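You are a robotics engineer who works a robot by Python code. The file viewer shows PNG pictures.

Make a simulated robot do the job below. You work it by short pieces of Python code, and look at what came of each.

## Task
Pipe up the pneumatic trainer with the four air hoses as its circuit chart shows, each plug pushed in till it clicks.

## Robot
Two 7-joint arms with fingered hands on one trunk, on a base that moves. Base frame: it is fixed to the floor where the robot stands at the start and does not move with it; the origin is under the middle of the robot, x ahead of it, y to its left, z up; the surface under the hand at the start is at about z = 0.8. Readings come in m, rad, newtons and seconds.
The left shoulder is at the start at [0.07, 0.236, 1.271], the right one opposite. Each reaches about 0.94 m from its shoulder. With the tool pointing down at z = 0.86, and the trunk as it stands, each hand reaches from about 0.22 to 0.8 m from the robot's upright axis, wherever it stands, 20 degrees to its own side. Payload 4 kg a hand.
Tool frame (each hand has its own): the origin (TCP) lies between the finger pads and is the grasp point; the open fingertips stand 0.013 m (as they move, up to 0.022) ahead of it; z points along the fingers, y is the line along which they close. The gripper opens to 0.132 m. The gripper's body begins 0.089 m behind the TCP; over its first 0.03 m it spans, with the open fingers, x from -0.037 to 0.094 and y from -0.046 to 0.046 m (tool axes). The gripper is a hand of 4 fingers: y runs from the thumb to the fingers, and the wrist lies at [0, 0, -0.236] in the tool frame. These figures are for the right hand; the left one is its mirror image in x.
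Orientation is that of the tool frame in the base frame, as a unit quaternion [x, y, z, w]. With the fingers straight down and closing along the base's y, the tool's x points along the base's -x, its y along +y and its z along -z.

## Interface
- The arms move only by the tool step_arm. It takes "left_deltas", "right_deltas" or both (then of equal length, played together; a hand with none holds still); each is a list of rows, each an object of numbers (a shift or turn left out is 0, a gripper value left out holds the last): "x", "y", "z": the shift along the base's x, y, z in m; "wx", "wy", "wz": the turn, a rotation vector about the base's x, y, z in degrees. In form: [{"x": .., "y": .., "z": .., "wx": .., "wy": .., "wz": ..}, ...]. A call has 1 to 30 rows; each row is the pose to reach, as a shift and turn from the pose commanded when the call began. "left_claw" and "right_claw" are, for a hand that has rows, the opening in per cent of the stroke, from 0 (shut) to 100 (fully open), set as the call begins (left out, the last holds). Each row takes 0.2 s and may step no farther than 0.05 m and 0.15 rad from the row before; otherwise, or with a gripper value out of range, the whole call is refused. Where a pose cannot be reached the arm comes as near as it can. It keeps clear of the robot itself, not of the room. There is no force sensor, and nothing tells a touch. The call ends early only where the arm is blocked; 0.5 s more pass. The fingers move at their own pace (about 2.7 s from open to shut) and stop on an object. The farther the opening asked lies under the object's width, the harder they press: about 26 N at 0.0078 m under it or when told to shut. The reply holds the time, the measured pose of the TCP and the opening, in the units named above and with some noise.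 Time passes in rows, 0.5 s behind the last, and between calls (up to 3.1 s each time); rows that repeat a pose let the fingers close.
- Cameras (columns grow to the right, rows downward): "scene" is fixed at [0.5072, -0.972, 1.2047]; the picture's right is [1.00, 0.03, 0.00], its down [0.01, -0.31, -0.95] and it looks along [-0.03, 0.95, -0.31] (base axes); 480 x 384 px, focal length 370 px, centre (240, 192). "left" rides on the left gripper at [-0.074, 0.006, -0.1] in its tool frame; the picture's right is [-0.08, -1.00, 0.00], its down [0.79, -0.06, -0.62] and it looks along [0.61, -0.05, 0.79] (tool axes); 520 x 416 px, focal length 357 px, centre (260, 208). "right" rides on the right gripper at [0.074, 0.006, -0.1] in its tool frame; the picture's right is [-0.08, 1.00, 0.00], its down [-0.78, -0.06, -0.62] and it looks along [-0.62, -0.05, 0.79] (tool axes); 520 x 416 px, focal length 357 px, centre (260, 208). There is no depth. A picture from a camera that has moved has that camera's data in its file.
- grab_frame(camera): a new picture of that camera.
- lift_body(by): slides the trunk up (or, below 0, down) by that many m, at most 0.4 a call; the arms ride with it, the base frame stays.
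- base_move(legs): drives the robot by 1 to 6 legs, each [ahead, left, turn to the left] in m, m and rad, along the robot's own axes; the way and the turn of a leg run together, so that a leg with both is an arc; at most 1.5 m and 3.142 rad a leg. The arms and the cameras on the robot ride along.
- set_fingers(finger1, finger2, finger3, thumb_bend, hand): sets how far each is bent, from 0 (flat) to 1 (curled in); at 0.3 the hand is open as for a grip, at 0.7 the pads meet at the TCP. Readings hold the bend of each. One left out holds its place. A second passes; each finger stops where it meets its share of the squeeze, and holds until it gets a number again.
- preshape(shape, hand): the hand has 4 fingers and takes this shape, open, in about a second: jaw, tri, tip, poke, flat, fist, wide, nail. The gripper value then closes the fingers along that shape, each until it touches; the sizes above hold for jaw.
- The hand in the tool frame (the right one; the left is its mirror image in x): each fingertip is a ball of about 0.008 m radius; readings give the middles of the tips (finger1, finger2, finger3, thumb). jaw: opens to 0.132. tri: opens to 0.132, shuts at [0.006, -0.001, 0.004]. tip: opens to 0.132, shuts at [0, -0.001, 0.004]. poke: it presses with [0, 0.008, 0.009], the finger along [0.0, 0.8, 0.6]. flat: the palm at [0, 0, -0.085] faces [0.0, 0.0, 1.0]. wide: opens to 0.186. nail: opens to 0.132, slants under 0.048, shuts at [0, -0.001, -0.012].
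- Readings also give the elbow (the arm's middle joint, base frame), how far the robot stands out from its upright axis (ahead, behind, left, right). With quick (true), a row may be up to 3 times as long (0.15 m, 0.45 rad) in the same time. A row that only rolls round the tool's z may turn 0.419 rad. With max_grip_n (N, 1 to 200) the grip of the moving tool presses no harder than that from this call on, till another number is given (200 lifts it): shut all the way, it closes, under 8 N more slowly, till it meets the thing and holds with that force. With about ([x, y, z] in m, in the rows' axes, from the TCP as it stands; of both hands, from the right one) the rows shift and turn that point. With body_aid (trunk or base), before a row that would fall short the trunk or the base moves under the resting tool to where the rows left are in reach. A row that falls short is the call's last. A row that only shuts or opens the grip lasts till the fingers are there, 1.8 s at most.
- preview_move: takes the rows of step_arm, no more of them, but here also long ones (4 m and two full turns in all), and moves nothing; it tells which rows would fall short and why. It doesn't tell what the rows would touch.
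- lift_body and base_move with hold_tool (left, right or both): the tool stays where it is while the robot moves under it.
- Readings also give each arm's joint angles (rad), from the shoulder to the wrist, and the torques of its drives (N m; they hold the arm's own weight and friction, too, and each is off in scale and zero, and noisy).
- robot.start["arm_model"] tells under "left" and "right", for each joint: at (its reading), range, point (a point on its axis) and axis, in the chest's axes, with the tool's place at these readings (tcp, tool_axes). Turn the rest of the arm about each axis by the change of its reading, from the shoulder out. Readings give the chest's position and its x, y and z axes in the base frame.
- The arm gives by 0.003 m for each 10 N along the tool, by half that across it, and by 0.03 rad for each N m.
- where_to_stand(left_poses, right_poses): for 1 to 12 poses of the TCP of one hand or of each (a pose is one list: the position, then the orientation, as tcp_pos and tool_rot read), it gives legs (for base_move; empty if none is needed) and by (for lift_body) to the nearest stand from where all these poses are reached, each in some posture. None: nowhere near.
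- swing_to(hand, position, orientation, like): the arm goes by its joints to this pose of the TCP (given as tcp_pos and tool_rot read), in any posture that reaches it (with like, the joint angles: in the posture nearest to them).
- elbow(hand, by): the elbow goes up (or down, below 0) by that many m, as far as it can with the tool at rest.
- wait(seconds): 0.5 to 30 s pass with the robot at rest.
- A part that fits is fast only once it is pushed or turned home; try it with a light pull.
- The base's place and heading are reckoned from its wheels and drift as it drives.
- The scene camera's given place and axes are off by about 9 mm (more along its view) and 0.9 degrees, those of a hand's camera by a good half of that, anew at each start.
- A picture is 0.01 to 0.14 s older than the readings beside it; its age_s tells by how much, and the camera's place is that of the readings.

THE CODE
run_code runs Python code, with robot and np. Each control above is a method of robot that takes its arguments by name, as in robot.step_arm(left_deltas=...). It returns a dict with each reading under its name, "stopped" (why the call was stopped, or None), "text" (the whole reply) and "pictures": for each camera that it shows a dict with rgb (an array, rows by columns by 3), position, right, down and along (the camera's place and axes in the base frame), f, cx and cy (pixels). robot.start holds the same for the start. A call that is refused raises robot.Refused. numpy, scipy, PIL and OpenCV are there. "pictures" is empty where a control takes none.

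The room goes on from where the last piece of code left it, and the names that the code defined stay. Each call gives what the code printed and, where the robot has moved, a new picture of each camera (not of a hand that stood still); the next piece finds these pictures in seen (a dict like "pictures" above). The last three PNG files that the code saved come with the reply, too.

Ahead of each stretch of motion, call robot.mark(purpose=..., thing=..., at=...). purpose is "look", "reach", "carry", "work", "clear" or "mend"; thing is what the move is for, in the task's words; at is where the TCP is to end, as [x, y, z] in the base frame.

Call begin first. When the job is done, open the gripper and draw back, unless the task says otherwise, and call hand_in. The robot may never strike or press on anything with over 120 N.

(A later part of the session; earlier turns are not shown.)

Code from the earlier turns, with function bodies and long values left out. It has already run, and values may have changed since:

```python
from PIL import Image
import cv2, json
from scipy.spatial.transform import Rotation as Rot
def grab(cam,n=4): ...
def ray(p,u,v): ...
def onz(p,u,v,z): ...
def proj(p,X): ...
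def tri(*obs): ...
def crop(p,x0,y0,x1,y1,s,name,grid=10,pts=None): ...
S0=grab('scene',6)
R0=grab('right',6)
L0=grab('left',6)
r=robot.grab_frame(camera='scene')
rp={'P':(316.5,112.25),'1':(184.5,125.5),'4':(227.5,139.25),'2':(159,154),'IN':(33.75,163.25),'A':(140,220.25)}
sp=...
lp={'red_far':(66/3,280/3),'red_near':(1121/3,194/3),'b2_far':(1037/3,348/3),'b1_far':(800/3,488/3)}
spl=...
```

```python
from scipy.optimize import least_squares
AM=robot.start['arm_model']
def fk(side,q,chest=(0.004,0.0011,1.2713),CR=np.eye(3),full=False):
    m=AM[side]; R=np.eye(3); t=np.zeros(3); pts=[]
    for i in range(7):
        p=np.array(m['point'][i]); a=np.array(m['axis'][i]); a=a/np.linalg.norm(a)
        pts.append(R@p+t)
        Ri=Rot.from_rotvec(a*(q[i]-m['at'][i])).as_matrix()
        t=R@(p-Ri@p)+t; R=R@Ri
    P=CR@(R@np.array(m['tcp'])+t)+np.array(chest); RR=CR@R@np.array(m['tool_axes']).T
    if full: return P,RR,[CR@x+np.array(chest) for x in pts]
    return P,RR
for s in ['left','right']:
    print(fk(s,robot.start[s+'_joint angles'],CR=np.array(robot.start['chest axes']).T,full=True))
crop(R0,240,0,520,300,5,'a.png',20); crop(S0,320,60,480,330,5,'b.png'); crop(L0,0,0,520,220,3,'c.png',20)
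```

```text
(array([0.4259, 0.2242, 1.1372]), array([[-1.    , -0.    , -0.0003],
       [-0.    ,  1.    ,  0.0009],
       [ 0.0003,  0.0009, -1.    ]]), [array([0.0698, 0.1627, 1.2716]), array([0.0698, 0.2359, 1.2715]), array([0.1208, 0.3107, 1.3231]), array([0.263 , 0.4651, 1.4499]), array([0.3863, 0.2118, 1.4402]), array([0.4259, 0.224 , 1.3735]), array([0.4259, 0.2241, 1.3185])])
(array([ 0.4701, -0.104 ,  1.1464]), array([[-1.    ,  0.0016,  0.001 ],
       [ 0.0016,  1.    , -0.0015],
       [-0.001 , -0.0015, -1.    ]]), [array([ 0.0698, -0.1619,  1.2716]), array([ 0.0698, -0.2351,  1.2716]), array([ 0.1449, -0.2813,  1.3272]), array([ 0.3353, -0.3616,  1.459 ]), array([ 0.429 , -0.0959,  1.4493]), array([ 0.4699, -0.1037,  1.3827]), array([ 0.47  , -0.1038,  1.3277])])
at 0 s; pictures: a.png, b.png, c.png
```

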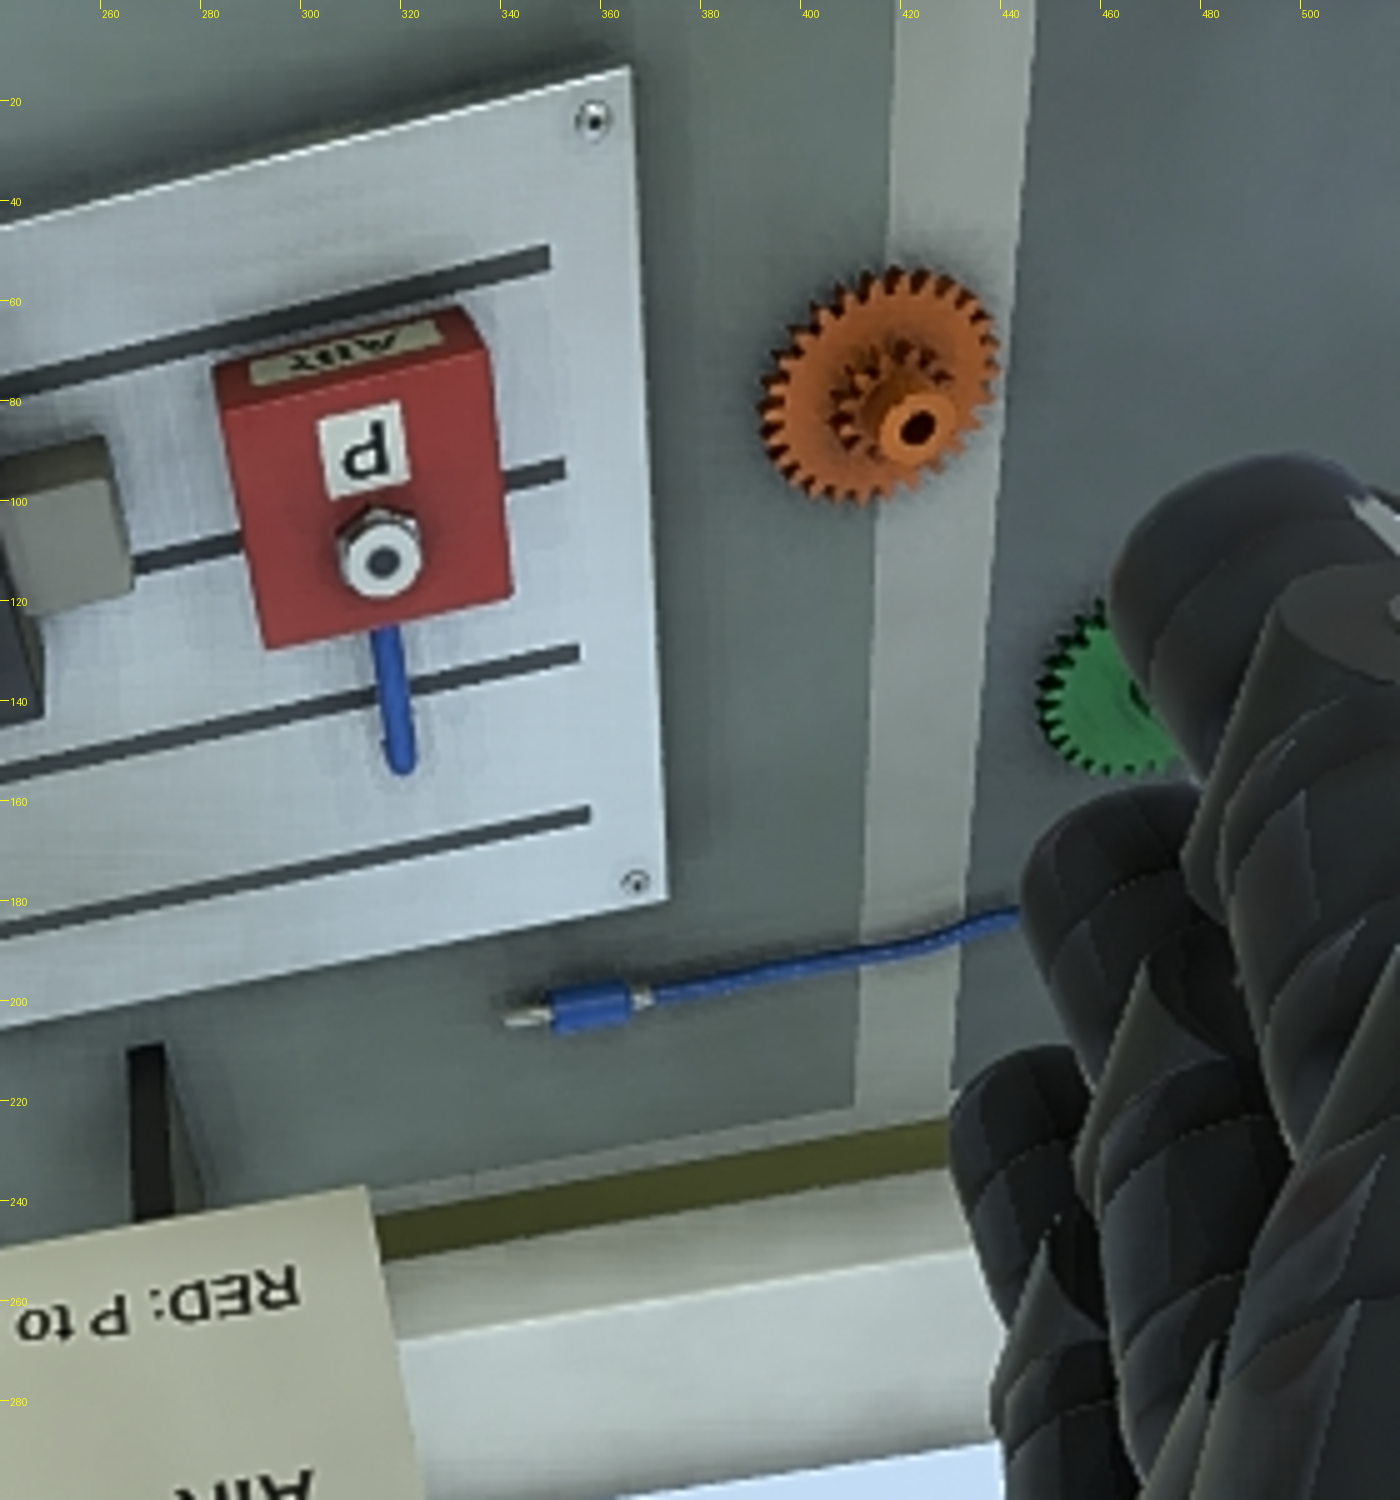

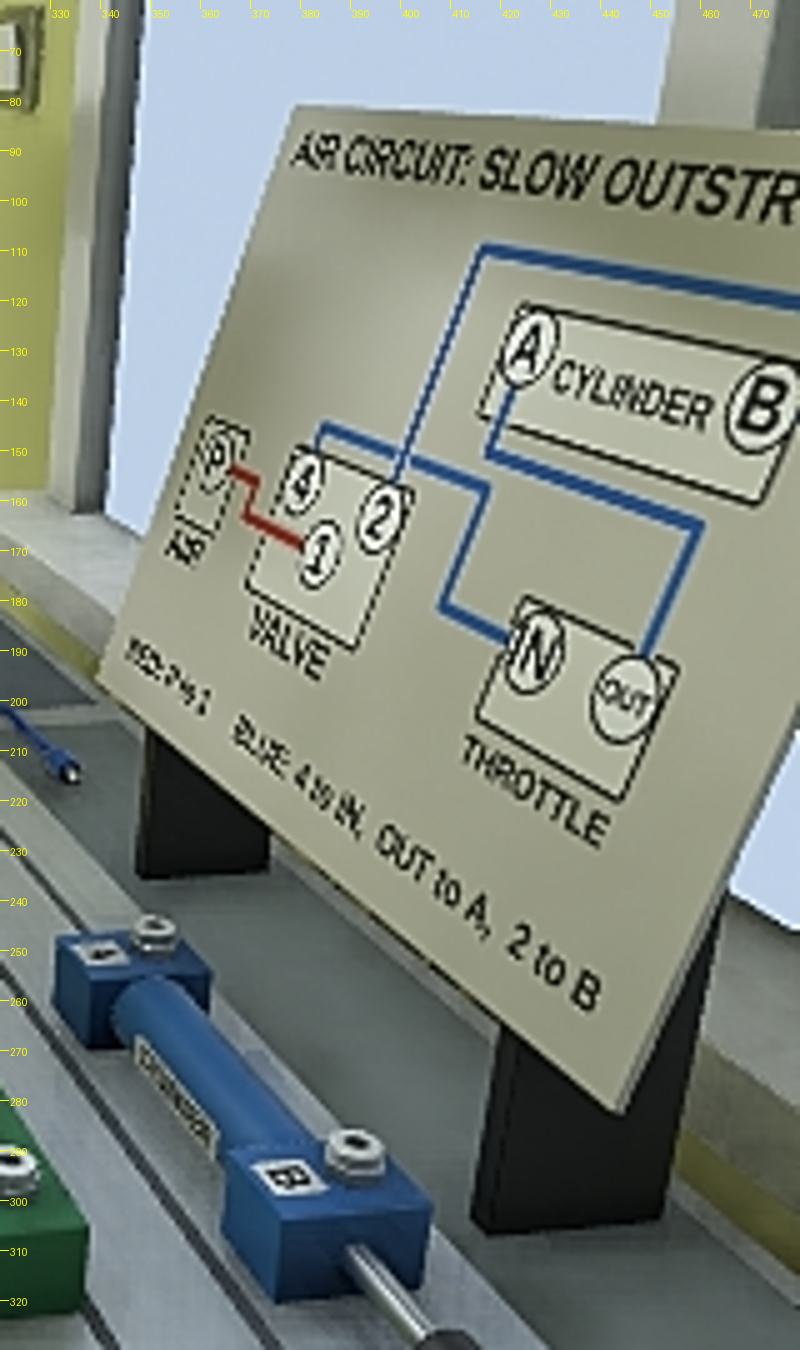

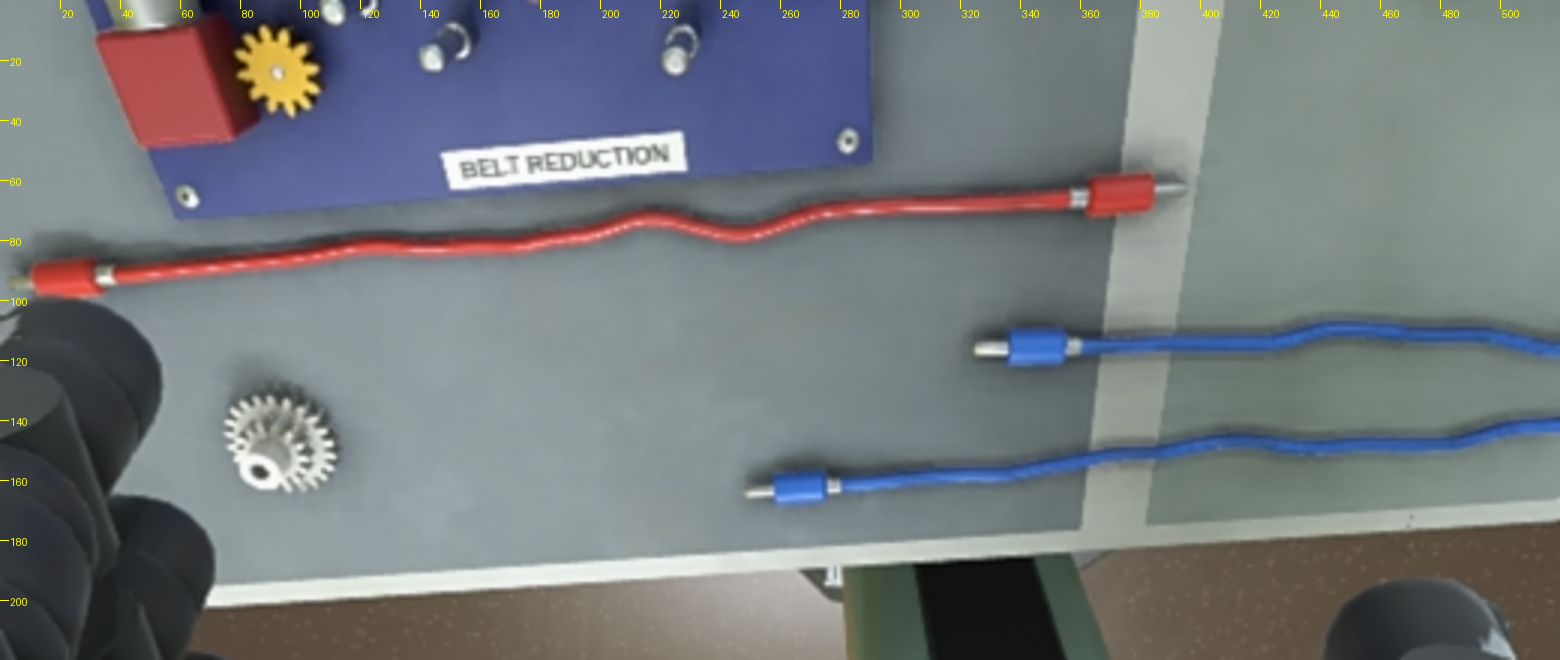

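```python
VIEWS={'S0':('scene',S0,0),'R0':('right',R0,0),'L0':('left',L0,0)}
OBS=[]  # view, point, u, v, sigma
def add(view,d,s=0.5):
    for k,(u,v) in d.items(): OBS.append((view,k,u,v,s))
add('R0',rp);add('S0',sp);add('L0',lp);add('S0',spl,0.7)
add('R0',{'b3_near':(358.3,201.3),'scr1':(358.6,24.2),'scr2':(367.2,176.5),'chartLL':(313.4,237),'orange':(423.4,85.3),'chP':(293.7,337.7),'ch1':(200.7,336.3),'ch4':(226.3,353.7),'ch2':(174.3,360.3),'leg':(265.2,209.2)})
add('S0',{'scr1':(246.3,212.7),'scr2':(314.6,208.8),'chartLL':(339,195.4),'orange':(268.6,198.8),'chP':(362.8,152),'ch1':(384,170.6),'ch4':(380.6,156.4),'ch2':(395.8,163.4),'leg':(348.2,235.6),'bs1':(221.5,194.3),'bs2':(216.3,174.4)},0.7)
add('L0',{'bs1':(282.7,47),'bs2':(62.3,65.3)})
ZG={}  # point -> (group, offset)
for k in sp: ZG[k]=('port',0)
for k in spl: ZG[k]=('table',0.0075)
ZG['leg']=('table',0)
ZP={'table':(0.80,0.01),'port':(0.865,0.03)}
CAL={c:np.zeros(6) for c in ['scene','left','right']}
EPO={0:np.zeros(3)}
PTS={}
ZV={'table':0.8,'port':0.865}
def camR(p): return np.array([p['right'],p['down'],p['along']]).T
def corr(p,cam,cal=None,ep=None):
    c=CAL[cam] if cal is None else cal
    R=camR(p); U,_,Vt=np.linalg.svd(R); R=U@Vt
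    o=np.array(p['position'])+R@c[3:]; R=R@Rot.from_rotvec(c[:3]).as_matrix()
    if ep is not None and cam!='scene':
        Rz=Rot.from_rotvec([0,0,ep[2]]).as_matrix(); o=Rz@o+np.array([ep[0],ep[1],0]); R=Rz@R
    q=dict(p); q.update(position=o,right=R[:,0],down=R[:,1],along=R[:,2]); return q
EXTRA=[]
def BA(verbose=True):
    names=sorted({o[1] for o in OBS}); eps=[e for e in EPO if e!=0]; zs=list(ZP)
    for n in names:
        if n not in PTS:
            ob=[(corr(VIEWS[v][1],VIEWS[v][0]),u,w) for v,k,u,w,s in OBS if k==n]
            PTS[n]=onz(*ob[0],ZV[ZG[n][0]]+ZG[n][1]) if n in ZG else tri(*ob)[0]
    cams=list(CAL); vs=[v for v in VIEWS if VIEWS[v][0]!='scene']
    x0=np.concatenate([CAL[c] for c in cams]+[EPO[e] for e in eps]+[[ZV[z] for z in zs]]+[PTS[n] for n in names]+[np.zeros(6*len(vs))])
    def un(x):
        i=0;cal={};ep={0:np.zeros(3)};zv={};P={};dv={}
        for c in cams: cal[c]=x[i:i+6];i+=6
        for e in eps: ep[e]=x[i:i+3];i+=3
        for z in zs: zv[z]=x[i];i+=1
        for n in names: P[n]=x[i:i+3];i+=3
        for v in vs: dv[v]=x[i:i+6];i+=6
        return cal,ep,zv,P,dv
    def f(x):
        cal,ep,zv,P,dv=un(x); r=[]
        V={v:corr(p,c,cal[c]+dv.get(v,0),ep[e]) for v,(c,p,e) in VIEWS.items()}
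        for v,k,u,w,s in OBS: r+=list((proj(V[v],P[k])-[u,w])/s)
        for c in cams:
            sr,st=(0.011,0.007) if c=='scene' else (0.006,0.0035)
            r+=list(cal[c][:3]/sr)+list(cal[c][3:]/st)
        for e in eps: r+=list(ep[e]/[0.01,0.01,0.02])
        for z in zs: r.append((zv[z]-ZP[z][0])/ZP[z][1])
        for n in names:
            if n in ZG: r.append((P[n][2]-zv[ZG[n][0]]-ZG[n][1])/0.0003)
        for v in vs: r+=list(dv[v][:3]/0.0015)+list(dv[v][3:]/0.0004)
        for g in EXTRA: r+=list(g(cal,ep,zv,P))
        return np.array(r)
    s=least_squares(f,x0,x_scale=0.001,loss='soft_l1',f_scale=2.0,max_nfev=30)
    cal,ep,zv,P,dv=un(s.x); CAL.update(cal);EPO.update(ep);ZV.update(zv);PTS.update(P)
    r=s.fun[:2*len(OBS)].reshape(-1,2)
    if verbose:
        print('rms',np.sqrt((r**2).mean()),'z',ZV); print({c:CAL[c] for c in CAL}); print(EPO)
        for o,e in zip(OBS,r):
            if np.abs(e).max()>2.2: print('  res',o[:2],e*o[4])
    return s
s=BA()
for k,v in PTS.items(): print(k,v)
Sc=corr(S0,'scene')
zt=ZV['table']
for n,uv in {'purple':(218.8,240),'green':(293,198),'yellow':(268,178),'silver':(189.5,176),'edge1':(168,171),'edge2':(127,384),'far1':(300,166),'far2':(480,321),'legR':(417.5,306.5)}.items(): print(n,onz(Sc,*uv,zt))
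print('chartLR',onz(Sc,443,282.5,PTS['chartLL'][2]))
```

```text
rms 0.18141987367633397 z {'table': np.float64(0.806665698793773), 'port': np.float64(0.8657110246220113)}
{'scene': array([-0.0046, -0.0037,  0.0113, -0.0038,  0.0023, -0.0002]), 'left': array([ 0.0014,  0.0001, -0.0026, -0.0004, -0.0009, -0.    ]), 'right': array([-0.0012,  0.0024,  0.0008, -0.0001,  0.0004, -0.    ])}
{0: array([0., 0., 0.])}
1 [ 0.5708 -0.1977  0.8657]
2 [ 0.6051 -0.2361  0.8656]
4 [ 0.5917 -0.1511  0.8657]
A [ 0.705  -0.2881  0.8658]
B [ 0.7291 -0.4463  0.8657]
IN [ 0.6055 -0.3921  0.8658]
OUT [ 0.616  -0.4565  0.8657]
P [ 0.5664 -0.0478  0.8657]
b1_far [0.2557 0.2012 0.8142]
b1_near [ 0.3257 -0.2117  0.8142]
b2_far [0.3306 0.1093 0.8142]
b2_near [ 0.3714 -0.308   0.8142]
b3_far [0.6837 0.4424 0.8142]
b3_near [0.7359 0.025  0.8141]
bs1 [0.4042 0.197  0.8133]
bs2 [0.3647 0.4454 0.8141]
ch1 [ 0.7862 -0.2007  0.998 ]
ch2 [ 0.7971 -0.2314  1.0214]
ch4 [ 0.7874 -0.1677  1.0215]
chP [ 0.7718 -0.0883  1.0145]
chartLL [ 0.7313 -0.0518  0.8918]
leg [ 0.746  -0.1165  0.8067]
orange [0.5552 0.0764 0.839 ]
red_far [0.3275 0.502  0.8142]
red_near [0.3939 0.0915 0.8141]
scr1 [0.4892 0.0006 0.8239]
scr2 [0.6853 0.0306 0.8239]
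purple [ 0.4227 -0.1411  0.8067]
green [0.6398 0.177  0.8067]
yellow [0.5685 0.417  0.8067]
silver [0.2559 0.4505 0.8067]
edge1 [0.152  0.5305 0.8067]
edge2 [ 0.3364 -0.5863  0.8067]
far1 [0.7164 0.6064 0.8067]
far2 [ 0.8798 -0.4479  0.8067]
legR [ 0.7944 -0.4093  0.8067]
chartLR [ 0.7963 -0.469   0.8918]
at 0 s; pictures: none, as the robot has not moved
```

```python
Z=np.array([0,0,1.])
def unit(v): v=np.array(v,float); return v/np.linalg.norm(v)
def hdir(deg): return np.array([np.cos(np.radians(deg)),np.sin(np.radians(deg)),0])
def Rpick(side,a,th):
    t=np.radians(th); a=unit(a); z=np.sin(t)*a-np.cos(t)*Z; x=-np.cos(t)*a-np.sin(t)*Z
    if side=='left': x=-x
    return np.array([x,np.cross(z,x),z]).T
def Rins(side,az,th):
    t=np.radians(th); h=hdir(az); z=np.cos(t)*h-np.sin(t)*Z; x=np.cos(t)*Z+np.sin(t)*h
    if side=='left': x=-x
    return np.array([x,np.cross(z,x),z]).T
def ik(side,P,R,q0,chest=(0.008,0.001,1.267),yaw=0,w=0.02,qref=None):
    rg=np.array(AM[side]['range']); CR=Rot.from_rotvec([0,0,yaw]).as_matrix()
    qref=q0 if qref is None else qref
    def f(q):
        p,r=fk(side,q,chest,CR)
        return np.concatenate([(p-P)*10,Rot.from_matrix(r@R.T).as_rotvec()*2,w*(q-qref)*0.1])
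    s=least_squares(f,np.clip(q0,rg[:,0]+0.031,rg[:,1]-0.031),bounds=(rg[:,0]+0.03,rg[:,1]-0.03),max_nfev=60)
    return s.x,np.linalg.norm(s.fun[:3])/10,np.linalg.norm(s.fun[3:6])/2
def iks(side,P,R,chest=(0.008,0.001,1.267),n=5):
    rg=np.array(AM[side]['range']); out=[]; rng=np.random.default_rng(0)
    for i in range(n):
        q0=np.array(AM[side]['at']) if i==0 else rg[:,0]+(rg[:,1]-rg[:,0])*rng.uniform(0.2,0.8,7)
        q,e,er=ik(side,P,R,q0,chest)
        if e<0.001 and er<0.01: out.append((q,fk(side,q,chest,full=True)[2][3]))
    return out
AX={'b1_far':hdir(99),'b1_near':hdir(-81),'b2_far':hdir(95),'b2_near':hdir(-85),'red_far':hdir(99),'red_near':hdir(-81),'b3_far':hdir(97),'b3_near':hdir(-83)}
import time;t0=time.time()
for side,k in [('left','b2_far'),('right','b2_near'),('left','b1_far'),('right','b1_near')]:
    for th in [30]:
        print(side,k,th)
        for q,e in iks(side,PTS[k],Rpick(side,AX[k],th)): print('   ',q.round(2),e.round(2))
for side,k,az in [('left','A',-45),('right','OUT',30),('left','2',-45),('right','B',50)]:
    print(side,k,az)
    for q,e in iks(side,PTS[k]+0.015*Z,Rins(side,az,30),chest=(0.06,-0.2,1.267)): print('   ',q.round(2),e.round(2))
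print(time.time()-t0)
```

```text
left b2_far 30
    [ 1.66 -0.18 -2.29  1.89 -1.3   0.13 -2.64] [0.41 0.15 1.28]
right b2_near 30
left b1_far 30
    [ 1.57  0.05 -2.3   2.22 -1.37 -0.09 -2.41] [0.42 0.23 1.25]
right b1_near 30
left A -45
    [ 1.5   0.31 -2.27  1.58  0.16 -0.45 -2.95] [0.46 0.12 1.23]
    [ 0.57  0.33 -0.89  1.57 -0.39 -0.54  2.33] [0.33 0.12 1.  ]
    [ 1.48  0.32 -2.24  1.58  0.15 -0.45 -2.97] [0.46 0.12 1.22]
    [ 0.19 -0.37  0.01  1.55 -0.6  -0.89  1.33] [ 0.22 -0.09  0.96]
    [ 0.44  0.21 -0.67  1.56 -0.47 -0.6   2.14] [0.3  0.09 0.97]
right OUT 30
    [ 1.19  1.3  -2.    2.01  0.24 -0.25  2.82] [ 0.23 -0.76  1.21]
    [ 0.41  1.29 -1.07  2.02  0.02 -0.24  2.7 ] [ 0.19 -0.76  1.16]
    [-0.17  0.9  -0.16  2.   -0.45 -0.28  2.44] [ 0.12 -0.71  1.05]
left 2 -45
    [ 0.59  0.67 -1.19  1.95 -0.17 -0.59  2.51] [0.3  0.23 1.03]
    [-0.09 -0.37  0.09  1.91 -0.9  -0.93  1.49] [ 0.13 -0.09  0.94]
    [ 0.17  0.39 -0.6   1.94 -0.47 -0.66  2.16] [0.21 0.15 0.95]
right B 50
    [ 0.99  1.03 -1.43  1.45 -0.27  0.31  2.65] [ 0.3  -0.72  1.16]
    [ 0.76  0.99 -1.05  1.44 -0.47  0.26  2.5 ] [ 0.29 -0.71  1.12]
    [ 0.85 -0.37  1.13  1.4   0.71 -1.78 -0.81] [ 0.39 -0.34  1.06]
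    [ 0.49  0.78 -0.44  1.37 -0.88  0.09  2.2 ] [ 0.27 -0.67  1.05]
5.255470037460327
at 0 s; pictures: none, as the robot has not moved
```

```python
MOD={s:dict(p=np.array(AM[s]['point']),a=np.array([unit(a) for a in AM[s]['axis']]),at=np.array(AM[s]['at']),rg=np.array(AM[s]['range']),tcp=np.array(AM[s]['tcp']),R=np.array(AM[s]['tool_axes']).T) for s in AM}
for s in MOD:
    U,_,Vt=np.linalg.svd(MOD[s]['R']); MOD[s]['R']=U@Vt
    MOD[s]['K']=[np.array([[0,-a[2],a[1]],[a[2],0,-a[0]],[-a[1],a[0],0]]) for a in MOD[s]['a']]
    MOD[s]['K2']=[K@K for K in MOD[s]['K']]
I3=np.eye(3)
def fkj(side,q):
    m=MOD[side];R=I3;t=np.zeros(3);pts=np.zeros((7,3));ax=np.zeros((7,3));d=q-m['at'];s=np.sin(d);c=1-np.cos(d)
    for i in range(7):
        p=m['p'][i];pts[i]=R@p+t;ax[i]=R@m['a'][i]
        R=R@(I3+s[i]*m['K'][i]+c[i]*m['K2'][i]); t=pts[i]-R@p
    P=R@m['tcp']+t
    return P,R@m['R'],np.vstack([np.cross(ax,P-pts).T,ax.T*0.3]),pts
def logR(R):
    v=np.array([R[2,1]-R[1,2],R[0,2]-R[2,0],R[1,0]-R[0,1]])/2; s=np.linalg.norm(v); c=(np.trace(R)-1)/2
    return v if s<1e-9 else v/s*np.arctan2(s,c)
def ikf(side,P,R,q,fix=None,free7=True,it=40):
    q=np.array(q,float); rg=MOD[side]['rg'].copy()
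    if free7: rg[6]=[-9,9]
    for i in range(it):
        p,r,J,pts=fkj(side,q); e=np.concatenate([P-p,0.3*logR(R@r.T)])
        if np.linalg.norm(e)<2e-4: return q,True,pts
        if fix is not None: J[:,fix]=0
        dq=J.T@np.linalg.solve(J@J.T+1e-4*np.eye(6),e)
        sat=((q+dq<rg[:,0])&(q<=rg[:,0]+1e-6))|((q+dq>rg[:,1])&(q>=rg[:,1]-1e-6))
        if sat.any():
            J[:,sat]=0; dq=J.T@np.linalg.solve(J@J.T+1e-4*np.eye(6),e)
        n=np.abs(dq).max()
        q=np.clip(q+dq*min(1,0.5/max(n,1e-9)),rg[:,0],rg[:,1])
    return q,False,pts
def manifold(side,P,R,chest=(0.008,0.001,1.267),q3s=np.arange(-2.5,1.01,0.5)):
    out=[]; ch=np.array(chest)
    for q3 in q3s:
        for q0 in ([1.5,0.5,q3,1.8,-0.8,0.3,2.0],[0.3,0.5,q3,1.8,-0.3,-1.0,-1.0]):
            q,ok,pts=ikf(side,P-ch,R,q0,fix=2)
            if ok:
                q[6]=(q[6]+np.pi)%(2*np.pi)-np.pi; out.append((q,pts[3]+ch)); break
    return out
def show(side,P,R,chest=(0.008,0.001,1.267),tag=''):
    print(tag,side)
    for q,e in manifold(side,P,R,chest): print('    ',q.round(2),e.round(2))
def RpickB(side,a,th): return Rpick(side,a,th)@np.diag([-1,-1,1.])
def RinsB(side,az,th): return Rins(side,az,th)@np.diag([-1,-1,1.])
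for th in [15,30,45]:
  for cz in [1.267,1.1]:
    show('right',PTS['b2_near'],Rpick('right',AX['b2_near'],th),(0.008,-0.1,cz),f'pick b2 th{th} cz{cz}')
show('right',PTS['B']+0.015*Z,Rins('right',30,30),(0.06,-0.2,1.267),'B az30')
show('right',PTS['OUT']+0.015*Z,Rins('right',10,30),(0.06,-0.2,1.267),'OUT az10')
```

```text
pick b2 th15 cz1.267 right
     [ 1.84  0.24 -2.5   2.16 -0.96 -0.18 -3.06] [ 0.41 -0.4   1.33]
pick b2 th15 cz1.1 right
     [ 2.42  0.23 -2.5   2.4  -0.84  0.23 -3.  ] [ 0.32 -0.4   1.34]
     [ 2.01  0.54 -2.    2.38 -1.43  0.15 -3.06] [ 0.36 -0.49  1.22]
pick b2 th30 cz1.267 right
     [ 1.78 -0.04 -2.5   2.04 -1.14 -0.04 -2.86] [ 0.42 -0.3   1.31]
pick b2 th30 cz1.1 right
     [ 2.43 -0.12 -2.5   2.33 -0.83  0.35 -2.83] [ 0.32 -0.28  1.34]
pick b2 th45 cz1.267 right
     [ 1.64 -0.22 -2.5   1.84 -1.38  0.1  -2.82] [ 0.41 -0.24  1.27]
pick b2 th45 cz1.1 right
     [ 2.38 -0.4  -2.5   2.22 -0.91  0.5  -2.75] [ 0.31 -0.18  1.31]
B az30 right
     [ 1.63  0.91 -2.5   1.68  0.36 -0.2  -3.08] [ 0.36 -0.7   1.26]
     [ 1.31  1.05 -2.    1.69  0.13 -0.17  3.01] [ 0.31 -0.72  1.2 ]
     [ 0.96  1.08 -1.5   1.69 -0.05 -0.16  2.86] [ 0.28 -0.73  1.16]
     [ 0.61  1.02 -1.    1.68 -0.24 -0.18  2.7 ] [ 0.26 -0.72  1.11]
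     [ 0.32  0.84 -0.5   1.67 -0.49 -0.24  2.48] [ 0.23 -0.68  1.05]
     [ 0.19  0.47  0.    1.63 -0.83 -0.42  2.16] [ 0.22 -0.59  0.97]
     [ 0.51 -0.29  1.    1.53 -1.34 -1.1   1.45] [ 0.31 -0.36  0.98]
OUT az10 right
     [ 1.5   1.07 -2.5   2.11  0.62 -0.77  2.96] [ 0.31 -0.73  1.23]
     [ 1.1   1.19 -2.    2.12  0.48 -0.73  2.83] [ 0.26 -0.75  1.19]
     [ 0.68  1.21 -1.5   2.12  0.37 -0.71  2.73] [ 0.22 -0.75  1.15]
     [ 0.27  1.15 -1.    2.12  0.26 -0.69  2.63] [ 0.19 -0.74  1.11]
     [-0.09  0.96 -0.5   2.13  0.07 -0.68  2.46] [ 0.13 -0.71  1.05]
     [-0.27  0.43  0.    2.12 -0.32 -0.7   2.12] [ 0.07 -0.58  0.95]
     [-0.14 -0.26  0.5   2.1  -0.8  -0.84  1.67] [ 0.11 -0.36  0.93]
at 0 s; pictures: none, as the robot has not moved
```

```python
def manifold(side,P,R,chest=(0.008,0.001,1.267),q3s=np.arange(-2.5,1.51,0.5),yaw=0):
    out=[]; ch=np.array(chest); Rz=Rot.from_rotvec([0,0,yaw]).as_matrix()
    for q3 in q3s:
        f=[]
        for q5,q6,q7 in [(-0.8,0.3,2),(1.0,-1.8,1.5),(-1.0,-1.8,-1.5),(1.0,-1.0,1.5),(-1.0,-1.0,-1.5),(1,1.8,0),(-1,1.8,0),(0,-0.5,2)]:
            q0=[0.3-0.55*q3,0.4,q3,1.8,q5,q6,q7]
            q,ok,pts=ikf(side,Rz.T@(P-ch),Rz.T@R,q0,fix=2,it=30)
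            if ok:
                q[6]=(q[6]+np.pi)%(2*np.pi)-np.pi
                if all(np.abs(q-g).max()>0.1 for g in f): f.append(q); out.append((q,Rz@pts[3]+ch))
    return out
for th in [20,30]:
  for cz in [1.267,1.42]:
    show('right',PTS['b2_near'],Rpick('right',AX['b2_near'],th),(0.008,-0.1,cz),f'pick b2 th{th} cz{cz}')
show('right',PTS['b2_far'],Rpick('right',AX['b2_far'],30),(0.008,0,1.267),'inward')
show('right',PTS['b2_far'],Rpick('right',hdir(180),30),(0.008,0,1.267),'toward')
```

```text
pick b2 th20 cz1.267 right
     [ 1.82  0.14 -2.5   2.13 -1.02 -0.14 -2.98] [ 0.42 -0.37  1.33]
pick b2 th20 cz1.42 right
     [ 1.38  0.15 -2.5   1.7  -1.   -0.33  3.09] [ 0.41 -0.37  1.33]
     [ 1.09  0.4  -2.    1.64 -1.35 -0.61  2.87] [ 0.36 -0.44  1.26]
     [ 0.11  0.45 -1.    1.73  0.81 -1.73  0.08] [ 0.13 -0.46  1.1 ]
     [-0.07  0.32 -0.5   1.76 -0.53 -1.72  0.96] [ 0.08 -0.43  1.08]
pick b2 th30 cz1.267 right
     [ 1.78 -0.04 -2.5   2.04 -1.14 -0.04 -2.86] [ 0.42 -0.3   1.31]
pick b2 th30 cz1.42 right
     [ 1.31  0.   -2.5   1.57 -1.18 -0.26 -3.09] [ 0.4  -0.32  1.31]
     [ 0.42  0.44 -1.5   1.58  1.15 -1.92  0.07] [ 0.21 -0.46  1.12]
     [ 0.15  0.45 -1.    1.69  0.15 -1.81  0.7 ] [ 0.14 -0.46  1.1 ]
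     [ 0.03  0.21 -0.5   1.6  -1.06 -1.89  1.46] [ 0.11 -0.39  1.08]
inward right
     [ 1.78 -0.06 -2.5   2.01 -0.09 -0.25  0.13] [ 0.42 -0.2   1.32]
     [ 1.37  0.28 -2.    1.99 -0.64 -0.33 -0.17] [ 0.41 -0.31  1.19]
     [ 0.94  0.37 -1.5   1.96 -1.05 -0.48 -0.38] [ 0.35 -0.33  1.07]
     [ 0.53  0.25 -1.    1.91 -1.45 -0.7  -0.55] [ 0.26 -0.3   0.98]
     [-0.32 -0.36 -0.5   2.01  0.25 -1.73 -3.1 ] [ 0.   -0.1   0.96]
toward right
     [ 1.77 -0.38 -2.5   1.45 -0.36  0.78 -1.14] [ 0.39 -0.09  1.31]
     [ 1.44 -0.19 -2.    1.3  -1.18  0.51 -1.64] [ 0.4  -0.14  1.21]
at 0 s; pictures: none, as the robot has not moved
```

```python
def margin(side,q):
    rg=MOD[side]['rg']; return np.minimum(q-rg[:,0],rg[:,1]-q)
def best(side,P,R,chest,yaw=0,q3s=np.arange(-2.5,-0.49,0.125)):
    ch=np.array(chest); Rz=Rot.from_rotvec([0,0,yaw]).as_matrix(); b=(-9,None); q0=np.array([1.4,0.2,-2.5,1.7,-0.8,-0.3,2.9])
    for q3 in q3s:
        q0=q0.copy();q0[2]=q3
        q,ok,pts=ikf(side,Rz.T@(P-ch),Rz.T@R,q0,fix=2,it=25)
        if ok:
            q0=q; m=margin(side,q).min()
            if m>b[0]: b=(m,q)
        elif b[1] is not None: break
    return b
for th in [20,25,30]:
  for cz in [1.38,1.455]:
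    print('th',th,'cz',cz)
    for dx in [0.2,0.28,0.36,0.44,0.52]:
        print('  dx',dx,[ '%5.2f'%best('right',np.array([dx,dy,0.815]),Rpick('right',hdir(-90),th),(0,0,cz))[0] for dy in [-0.45,-0.35,-0.25,-0.15,-0.05]])
```

```text
th 20 cz 1.38
  dx 0.2 [' 0.41', ' 0.06', '-0.50', '-0.74', '-0.74']
  dx 0.28 [' 0.44', ' 0.16', '-0.21', '-0.41', '-0.47']
  dx 0.36 [' 0.42', ' 0.26', ' 0.04', '-0.13', '-0.23']
  dx 0.44 [' 0.41', ' 0.32', ' 0.20', ' 0.08', ' 0.05']
  dx 0.52 [' 0.42', ' 0.33', ' 0.32', ' 0.24', ' 0.16']
th 20 cz 1.455
  dx 0.2 [' 0.63', ' 0.57', '-0.07', '-0.40', '-0.51']
  dx 0.28 [' 0.62', ' 0.39', ' 0.11', '-0.14', '-0.20']
  dx 0.36 [' 0.57', ' 0.44', ' 0.23', ' 0.07', ' 0.03']
  dx 0.44 [' 0.53', ' 0.44', ' 0.34', ' 0.22', ' 0.35']
  dx 0.52 [' 0.57', ' 0.54', ' 0.54', ' 0.46', ' 0.26']
th 25 cz 1.38
  dx 0.2 [' 0.41', '-0.24', '-0.64', '-0.78', '-0.79']
  dx 0.28 [' 0.33', ' 0.00', '-0.34', '-0.49', '-0.52']
  dx 0.36 [' 0.32', ' 0.15', '-0.07', '-0.21', '-0.28']
  dx 0.44 [' 0.34', ' 0.28', ' 0.13', ' 0.04', ' 0.04']
  dx 0.52 [' 0.36', ' 0.32', ' 0.25', ' 0.19', ' 0.22']
th 25 cz 1.455
  dx 0.2 [' 0.65', ' 0.39', '-0.30', '-0.50', '-0.51']
  dx 0.28 [' 0.53', ' 0.25', '-0.05', '-0.25', '-0.26']
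  dx 0.36 [' 0.48', ' 0.33', ' 0.13', ' 0.03', ' 0.02']
  dx 0.44 [' 0.46', ' 0.36', ' 0.26', ' 0.18', ' 0.26']
  dx 0.52 [' 0.72', ' 0.59', ' 0.52', ' 0.46', ' 0.21']
th 30 cz 1.38
  dx 0.2 [' 0.18', '-0.48', '-0.74', '-0.79', '-9.00']
  dx 0.28 [' 0.24', '-0.17', '-0.45', '-0.56', '-0.55']
  dx 0.36 [' 0.27', ' 0.05', '-0.17', '-0.27', '-0.25']
  dx 0.44 [' 0.31', ' 0.20', ' 0.07', '-0.01', ' 0.03']
  dx 0.52 [' 0.32', ' 0.25', ' 0.19', ' 0.17', ' 0.16']
th 30 cz 1.455
  dx 0.2 [' 0.67', '-0.06', '-0.48', '-0.58', '-0.54']
  dx 0.28 [' 0.53', ' 0.10', '-0.18', '-0.32', '-0.28']
  dx 0.36 [' 0.46', ' 0.22', ' 0.04', '-0.04', ' 0.00']
  dx 0.44 [' 0.63', ' 0.32', ' 0.21', ' 0.16', ' 0.25']
  dx 0.52 [' 0.74', ' 0.56', ' 0.52', ' 0.40', '-9.00']
at 0 s; pictures: none, as the robot has not moved
```

```python
robot.mark(purpose='reach',thing='blue hose plugs',at=[0.371,-0.308,0.815])
r=robot.preshape(shape='tip',hand='right'); print(r['text'])
r=robot.preshape(shape='tip',hand='left'); print(r['text'])
```

```text
time_s: 0.9
left_tcp_pos: [0.4304, 0.2254, 1.1348]
left_tool_rot: [0.001, 1.0, 0.0, 0.0]
left_gripper_width: 0.1317
left_shape: jaw
left_bend: [0.3, 0.3, 0.3, 0.3]
left_fingertips: [[-0.0235, 0.0742, 0.0049], [-0.0003, 0.0741, 0.0046], [0.0226, 0.074, 0.0056], [0.0001, -0.0759, 0.0042]]
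left_joint angles: [2.361, 0.799, -1.955, 2.143, -1.461, 0.557, -1.873]
left_joint torques: [21.28, -4.97, 6.02, -4.99, 0.02, 0.21, -0.11]
left_elbow: [0.2624, 0.4637, 1.4473]
right_tcp_pos: [0.4752, -0.1043, 1.1427]
right_tool_rot: [0.0, 1.0, -0.001, -0.001]
right_gripper_width: 0.132
right_shape: tip
right_bend: [0.04, 0.3, 0.04, 0.25]
right_fingertips: [[0.0231, 0.1004, -0.01], [-0.0007, 0.0737, 0.0053], [-0.0232, 0.0996, -0.0101], [-0.0009, -0.0755, 0.0036]]
right_joint angles: [2.21, 0.459, -1.803, 1.878, -1.463, 0.559, 1.382]
right_joint torques: [19.13, -0.07, 6.94, -4.3, -0.06, 0.0, 0.16]
right_elbow: [0.3366, -0.3622, 1.4595]
trunk travel left (down, up): [-0.75, 0.19]
robot x, y, heading: [0.0014, -0.0001, 0.001]
stands out: [0.531, 0.288, 0.542, 0.43]
chest position: [0.004, 0.0011, 1.2713]
chest axes: [[1.0, 0.0, -0.0033], [0.0, 1.0, -0.0005], [0.0033, 0.0005, 1.0]]
time_s: 1.8
left_tcp_pos: [0.4304, 0.2254, 1.1348]
left_tool_rot: [0.001, 1.0, 0.0, 0.0]
left_gripper_width: 0.1318
left_shape: tip
left_bend: [0.04, 0.3, 0.04, 0.25]
left_fingertips: [[-0.0232, 0.0999, -0.0108], [-0.0003, 0.0741, 0.0046], [0.0227, 0.1001, -0.0105], [0.0006, -0.0761, 0.0035]]
left_joint angles: [2.361, 0.799, -1.955, 2.143, -1.461, 0.557, -1.873]
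left_joint torques: [21.51, -5.17, 6.03, -5.04, -0.01, 0.22, -0.1]
left_elbow: [0.2624, 0.4637, 1.4473]
right_tcp_pos: [0.4752, -0.1043, 1.1426]
right_tool_rot: [0.0, 1.0, -0.001, -0.001]
right_gripper_width: 0.1319
right_shape: tip
right_bend: [0.02, 0.3, 0.02, 0.3]
right_fingertips: [[0.023, 0.1022, -0.011], [-0.0007, 0.0737, 0.0053], [-0.0232, 0.1017, -0.0119], [-0.0009, -0.0755, 0.0036]]
right_joint angles: [2.21, 0.459, -1.803, 1.878, -1.463, 0.559, 1.382]
right_joint torques: [19.29, 0.0, 6.9, -4.32, -0.04, 0.02, 0.17]
right_elbow: [0.3366, -0.3622, 1.4595]
trunk travel left (down, up): [-0.75, 0.19]
robot x, y, heading: [0.0014, -0.0001, 0.001]
stands out: [0.531, 0.288, 0.542, 0.43]
chest position: [0.004, 0.0011, 1.2713]
chest axes: [[1.0, 0.0, -0.0033], [0.0, 1.0, -0.0005], [0.0033, 0.0005, 1.0]]
at 2 s; pictures: scene
```

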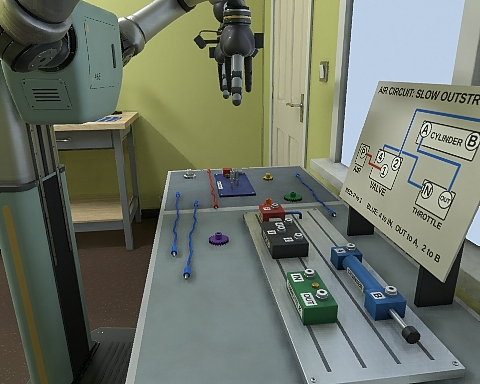

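```python
ST=r
def meas(side,r=None):
    r=ST if r is None else r
    return np.array(r[side+'_tcp_pos']),Rot.from_quat(r[side+'_tool_rot']).as_matrix()
CMD={s:meas(s) for s in ['left','right']}
def row(P0,R0_,P,R):
    w=np.degrees(Rot.from_matrix(R@R0_.T).as_rotvec()); d=P-P0
    return dict(x=float(d[0]),y=float(d[1]),z=float(d[2]),wx=float(w[0]),wy=float(w[1]),wz=float(w[2]))
def slerp(Ra,Rb,t): return Rot.from_rotvec(Rot.from_matrix(Rb@Ra.T).as_rotvec()*t).as_matrix()@Ra
def preview(**paths):
    kw={s+'_deltas':[row(*CMD[s],P,R) for P,R in paths[s]] for s in paths}
    return robot.preview_move(**kw)
def virt(P,R,base,dz):
    Rz=Rot.from_rotvec([0,0,-base[2]]).as_matrix()
    return Rz@(P-np.array([base[0],base[1],dz])),Rz@R
GT=np.array([0,-0.001,0.007])
def tcp_for(G,R): return G-R@GT
base=(-0.12,-0.155,np.radians(6))
for side,k in [('right','b2_near'),('left','b2_far')]:
    R=Rpick(side,AX[k],30); P=tcp_for(PTS[k],R)
    print(best(side,P,R,(base[0],base[1],1.455),yaw=base[2]))
    R2=Rins(side,50 if side=='right' else -40,30)
    path=[virt(P+0.1*Z,R,base,0.185),virt(P,R,base,0.185),virt(P+0.2*Z,R2,base,0.185)]
    x=preview(**{side:path}); print(x['text'])
print(x.keys())
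```

```text
(np.float64(0.2024472521389511), array([ 1.1375, -0.0003, -2.25  ,  0.9392, -1.2636, -0.2235,  2.7366]))
every row is in reach
right fingertips at the last pose, as now bent (base frame): [[0.543, -0.273, 0.863], [0.526, -0.25, 0.835], [0.526, -0.289, 0.824], [0.421, -0.143, 0.836]]
(np.float64(0.22004181097876963), array([ 1.1462,  0.0372, -2.25  ,  0.979 , -1.246 , -0.2537,  2.7049]))
left hand would fall short: row 1, 2, 3 (row 1: joint 3, 7 at its end (1 is at the shoulder); short by 0.045 m and 0.192 rad; another posture of the arm reaches the last pose; with body_aid the robot looks for a place from which the rows are in reach)
left fingertips at the last pose, as now bent (base frame): [[0.549, 0.278, 0.861], [0.532, 0.259, 0.834], [0.533, 0.295, 0.821], [0.423, 0.156, 0.835]]
dict_keys(['stopped', 'text', 'left hand would fall short', 'left fingertips at the last pose, as now bent (base frame)', 'pictures'])
at 2 s; pictures: scene
```

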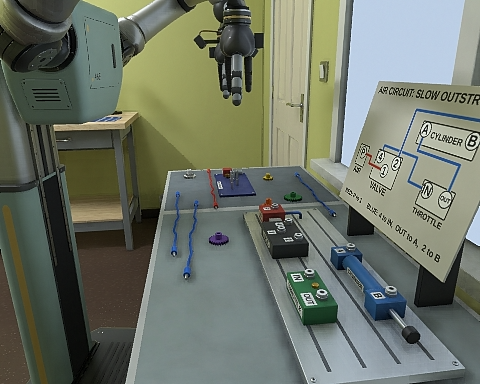

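```python
def upd(r):
    global ST
    ST=r
    if r.get('stopped'): print('STOPPED',r['stopped'])
    return r
def brief(r=None):
    r=ST if r is None else r
    print('t',r['time_s'],'base',r['robot x, y, heading'],'trunk',r['trunk travel left (down, up)'])
    for s in ['left','right']:
        P,R=meas(s,r)
        print(s,P,'err mm',((P-CMD[s][0])*1000).round(1),'deg',np.degrees(logR(R@CMD[s][1].T)).round(2),'w',r[s+'_gripper_width'],'q',np.round(r[s+'_joint angles'],2),'elb',np.round(r[s+'_elbow'],2))
def resync():
    for s in ['left','right']: CMD[s]=meas(s)
def goto_base(x,y,h,**kw):
    bx,by,bh=ST['robot x, y, heading']; dh=h-bh
    d=Rot.from_rotvec([0,0,-(bh+dh/2)]).apply([x-bx,y-by,0])
    k=1 if abs(dh)<1e-6 else (dh/2)/np.sin(dh/2)
    r=upd(robot.base_move(legs=[[float(d[0]*k),float(d[1]*k),float(dh)]],**kw)); return r
robot.mark(purpose='reach',thing='blue hose plugs',at=[0.371,-0.308,0.815])
upd(robot.lift_body(by=0.185)); brief(); resync()
R1=grab('right',4);L1=grab('left',4)
r=goto_base(-0.12,-0.155,np.radians(6)); print(r['text']); resync()
R2=grab('right',4);L2=grab('left',4)
crop(R1,0,0,520,300,3,'a.png',20);crop(L1,0,0,520,300,3,'b.png',20);crop(R2,0,0,520,300,3,'c.png',20)
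```

```text
t 4.6 base [0.0014, -0.0001, 0.001] trunk [-0.935, 0.005]
left [0.4314 0.2244 1.319 ] err mm [  1.   -1.  184.2] deg [0. 0. 0.] w 0.1318 q [ 2.36  0.8  -1.96  2.14 -1.46  0.56 -1.87] elb [0.26 0.46 1.63]
right [ 0.4751 -0.1022  1.3293] err mm [ -0.1   2.1 186.7] deg [-0.   -0.   -0.11] w 0.1319 q [ 2.21  0.46 -1.8   1.88 -1.46  0.56  1.38] elb [ 0.34 -0.36  1.64]
time_s: 6.8
left_tcp_pos: [0.2838, 0.1108, 1.3212]
left_tool_rot: [-0.051, 0.999, 0.0, 0.0]
left_gripper_width: 0.1318
left_shape: tip
left_bend: [0.01, 0.3, 0.01, 0.3]
left_fingertips: [[-0.0229, 0.1017, -0.0123], [-0.0003, 0.0741, 0.0046], [0.0238, 0.1018, -0.0115], [0.0, -0.0762, 0.0037]]
left_joint angles: [2.365, 0.801, -1.955, 2.143, -1.463, 0.56, -1.874]
left_joint torques: [20.58, -5.25, 5.64, -5.28, 0.06, 0.1, -0.13]
left_elbow: [0.0937, 0.332, 1.6324]
right_tcp_pos: [0.3592, -0.21, 1.3306]
right_tool_rot: [-0.051, 0.999, 0.0, 0.0]
right_gripper_width: 0.1319
right_shape: tip
right_bend: [0.02, 0.3, 0.02, 0.3]
right_fingertips: [[0.023, 0.1022, -0.011], [-0.0007, 0.0737, 0.0053], [-0.0232, 0.1017, -0.0119], [-0.0009, -0.0755, 0.0036]]
right_joint angles: [2.21, 0.459, -1.799, 1.88, -1.464, 0.56, 1.384]
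right_joint torques: [18.56, -0.68, 6.77, -4.51, 0.06, -0.07, 0.14]
right_elbow: [0.2488, -0.481, 1.6472]
trunk travel left (down, up): [-0.934, 0.006]
robot x, y, heading: [-0.1201, -0.1557, 0.106]
stands out: [0.53, 0.288, 0.54, 0.431]
chest position: [-0.1172, -0.1563, 1.4546]
chest axes: [[0.9948, 0.1016, -0.002], [-0.1016, 0.9948, 0.0007], [0.0021, -0.0004, 1.0]]
at 7 s; pictures: scene, right, left, a.png, b.png, c.png
```

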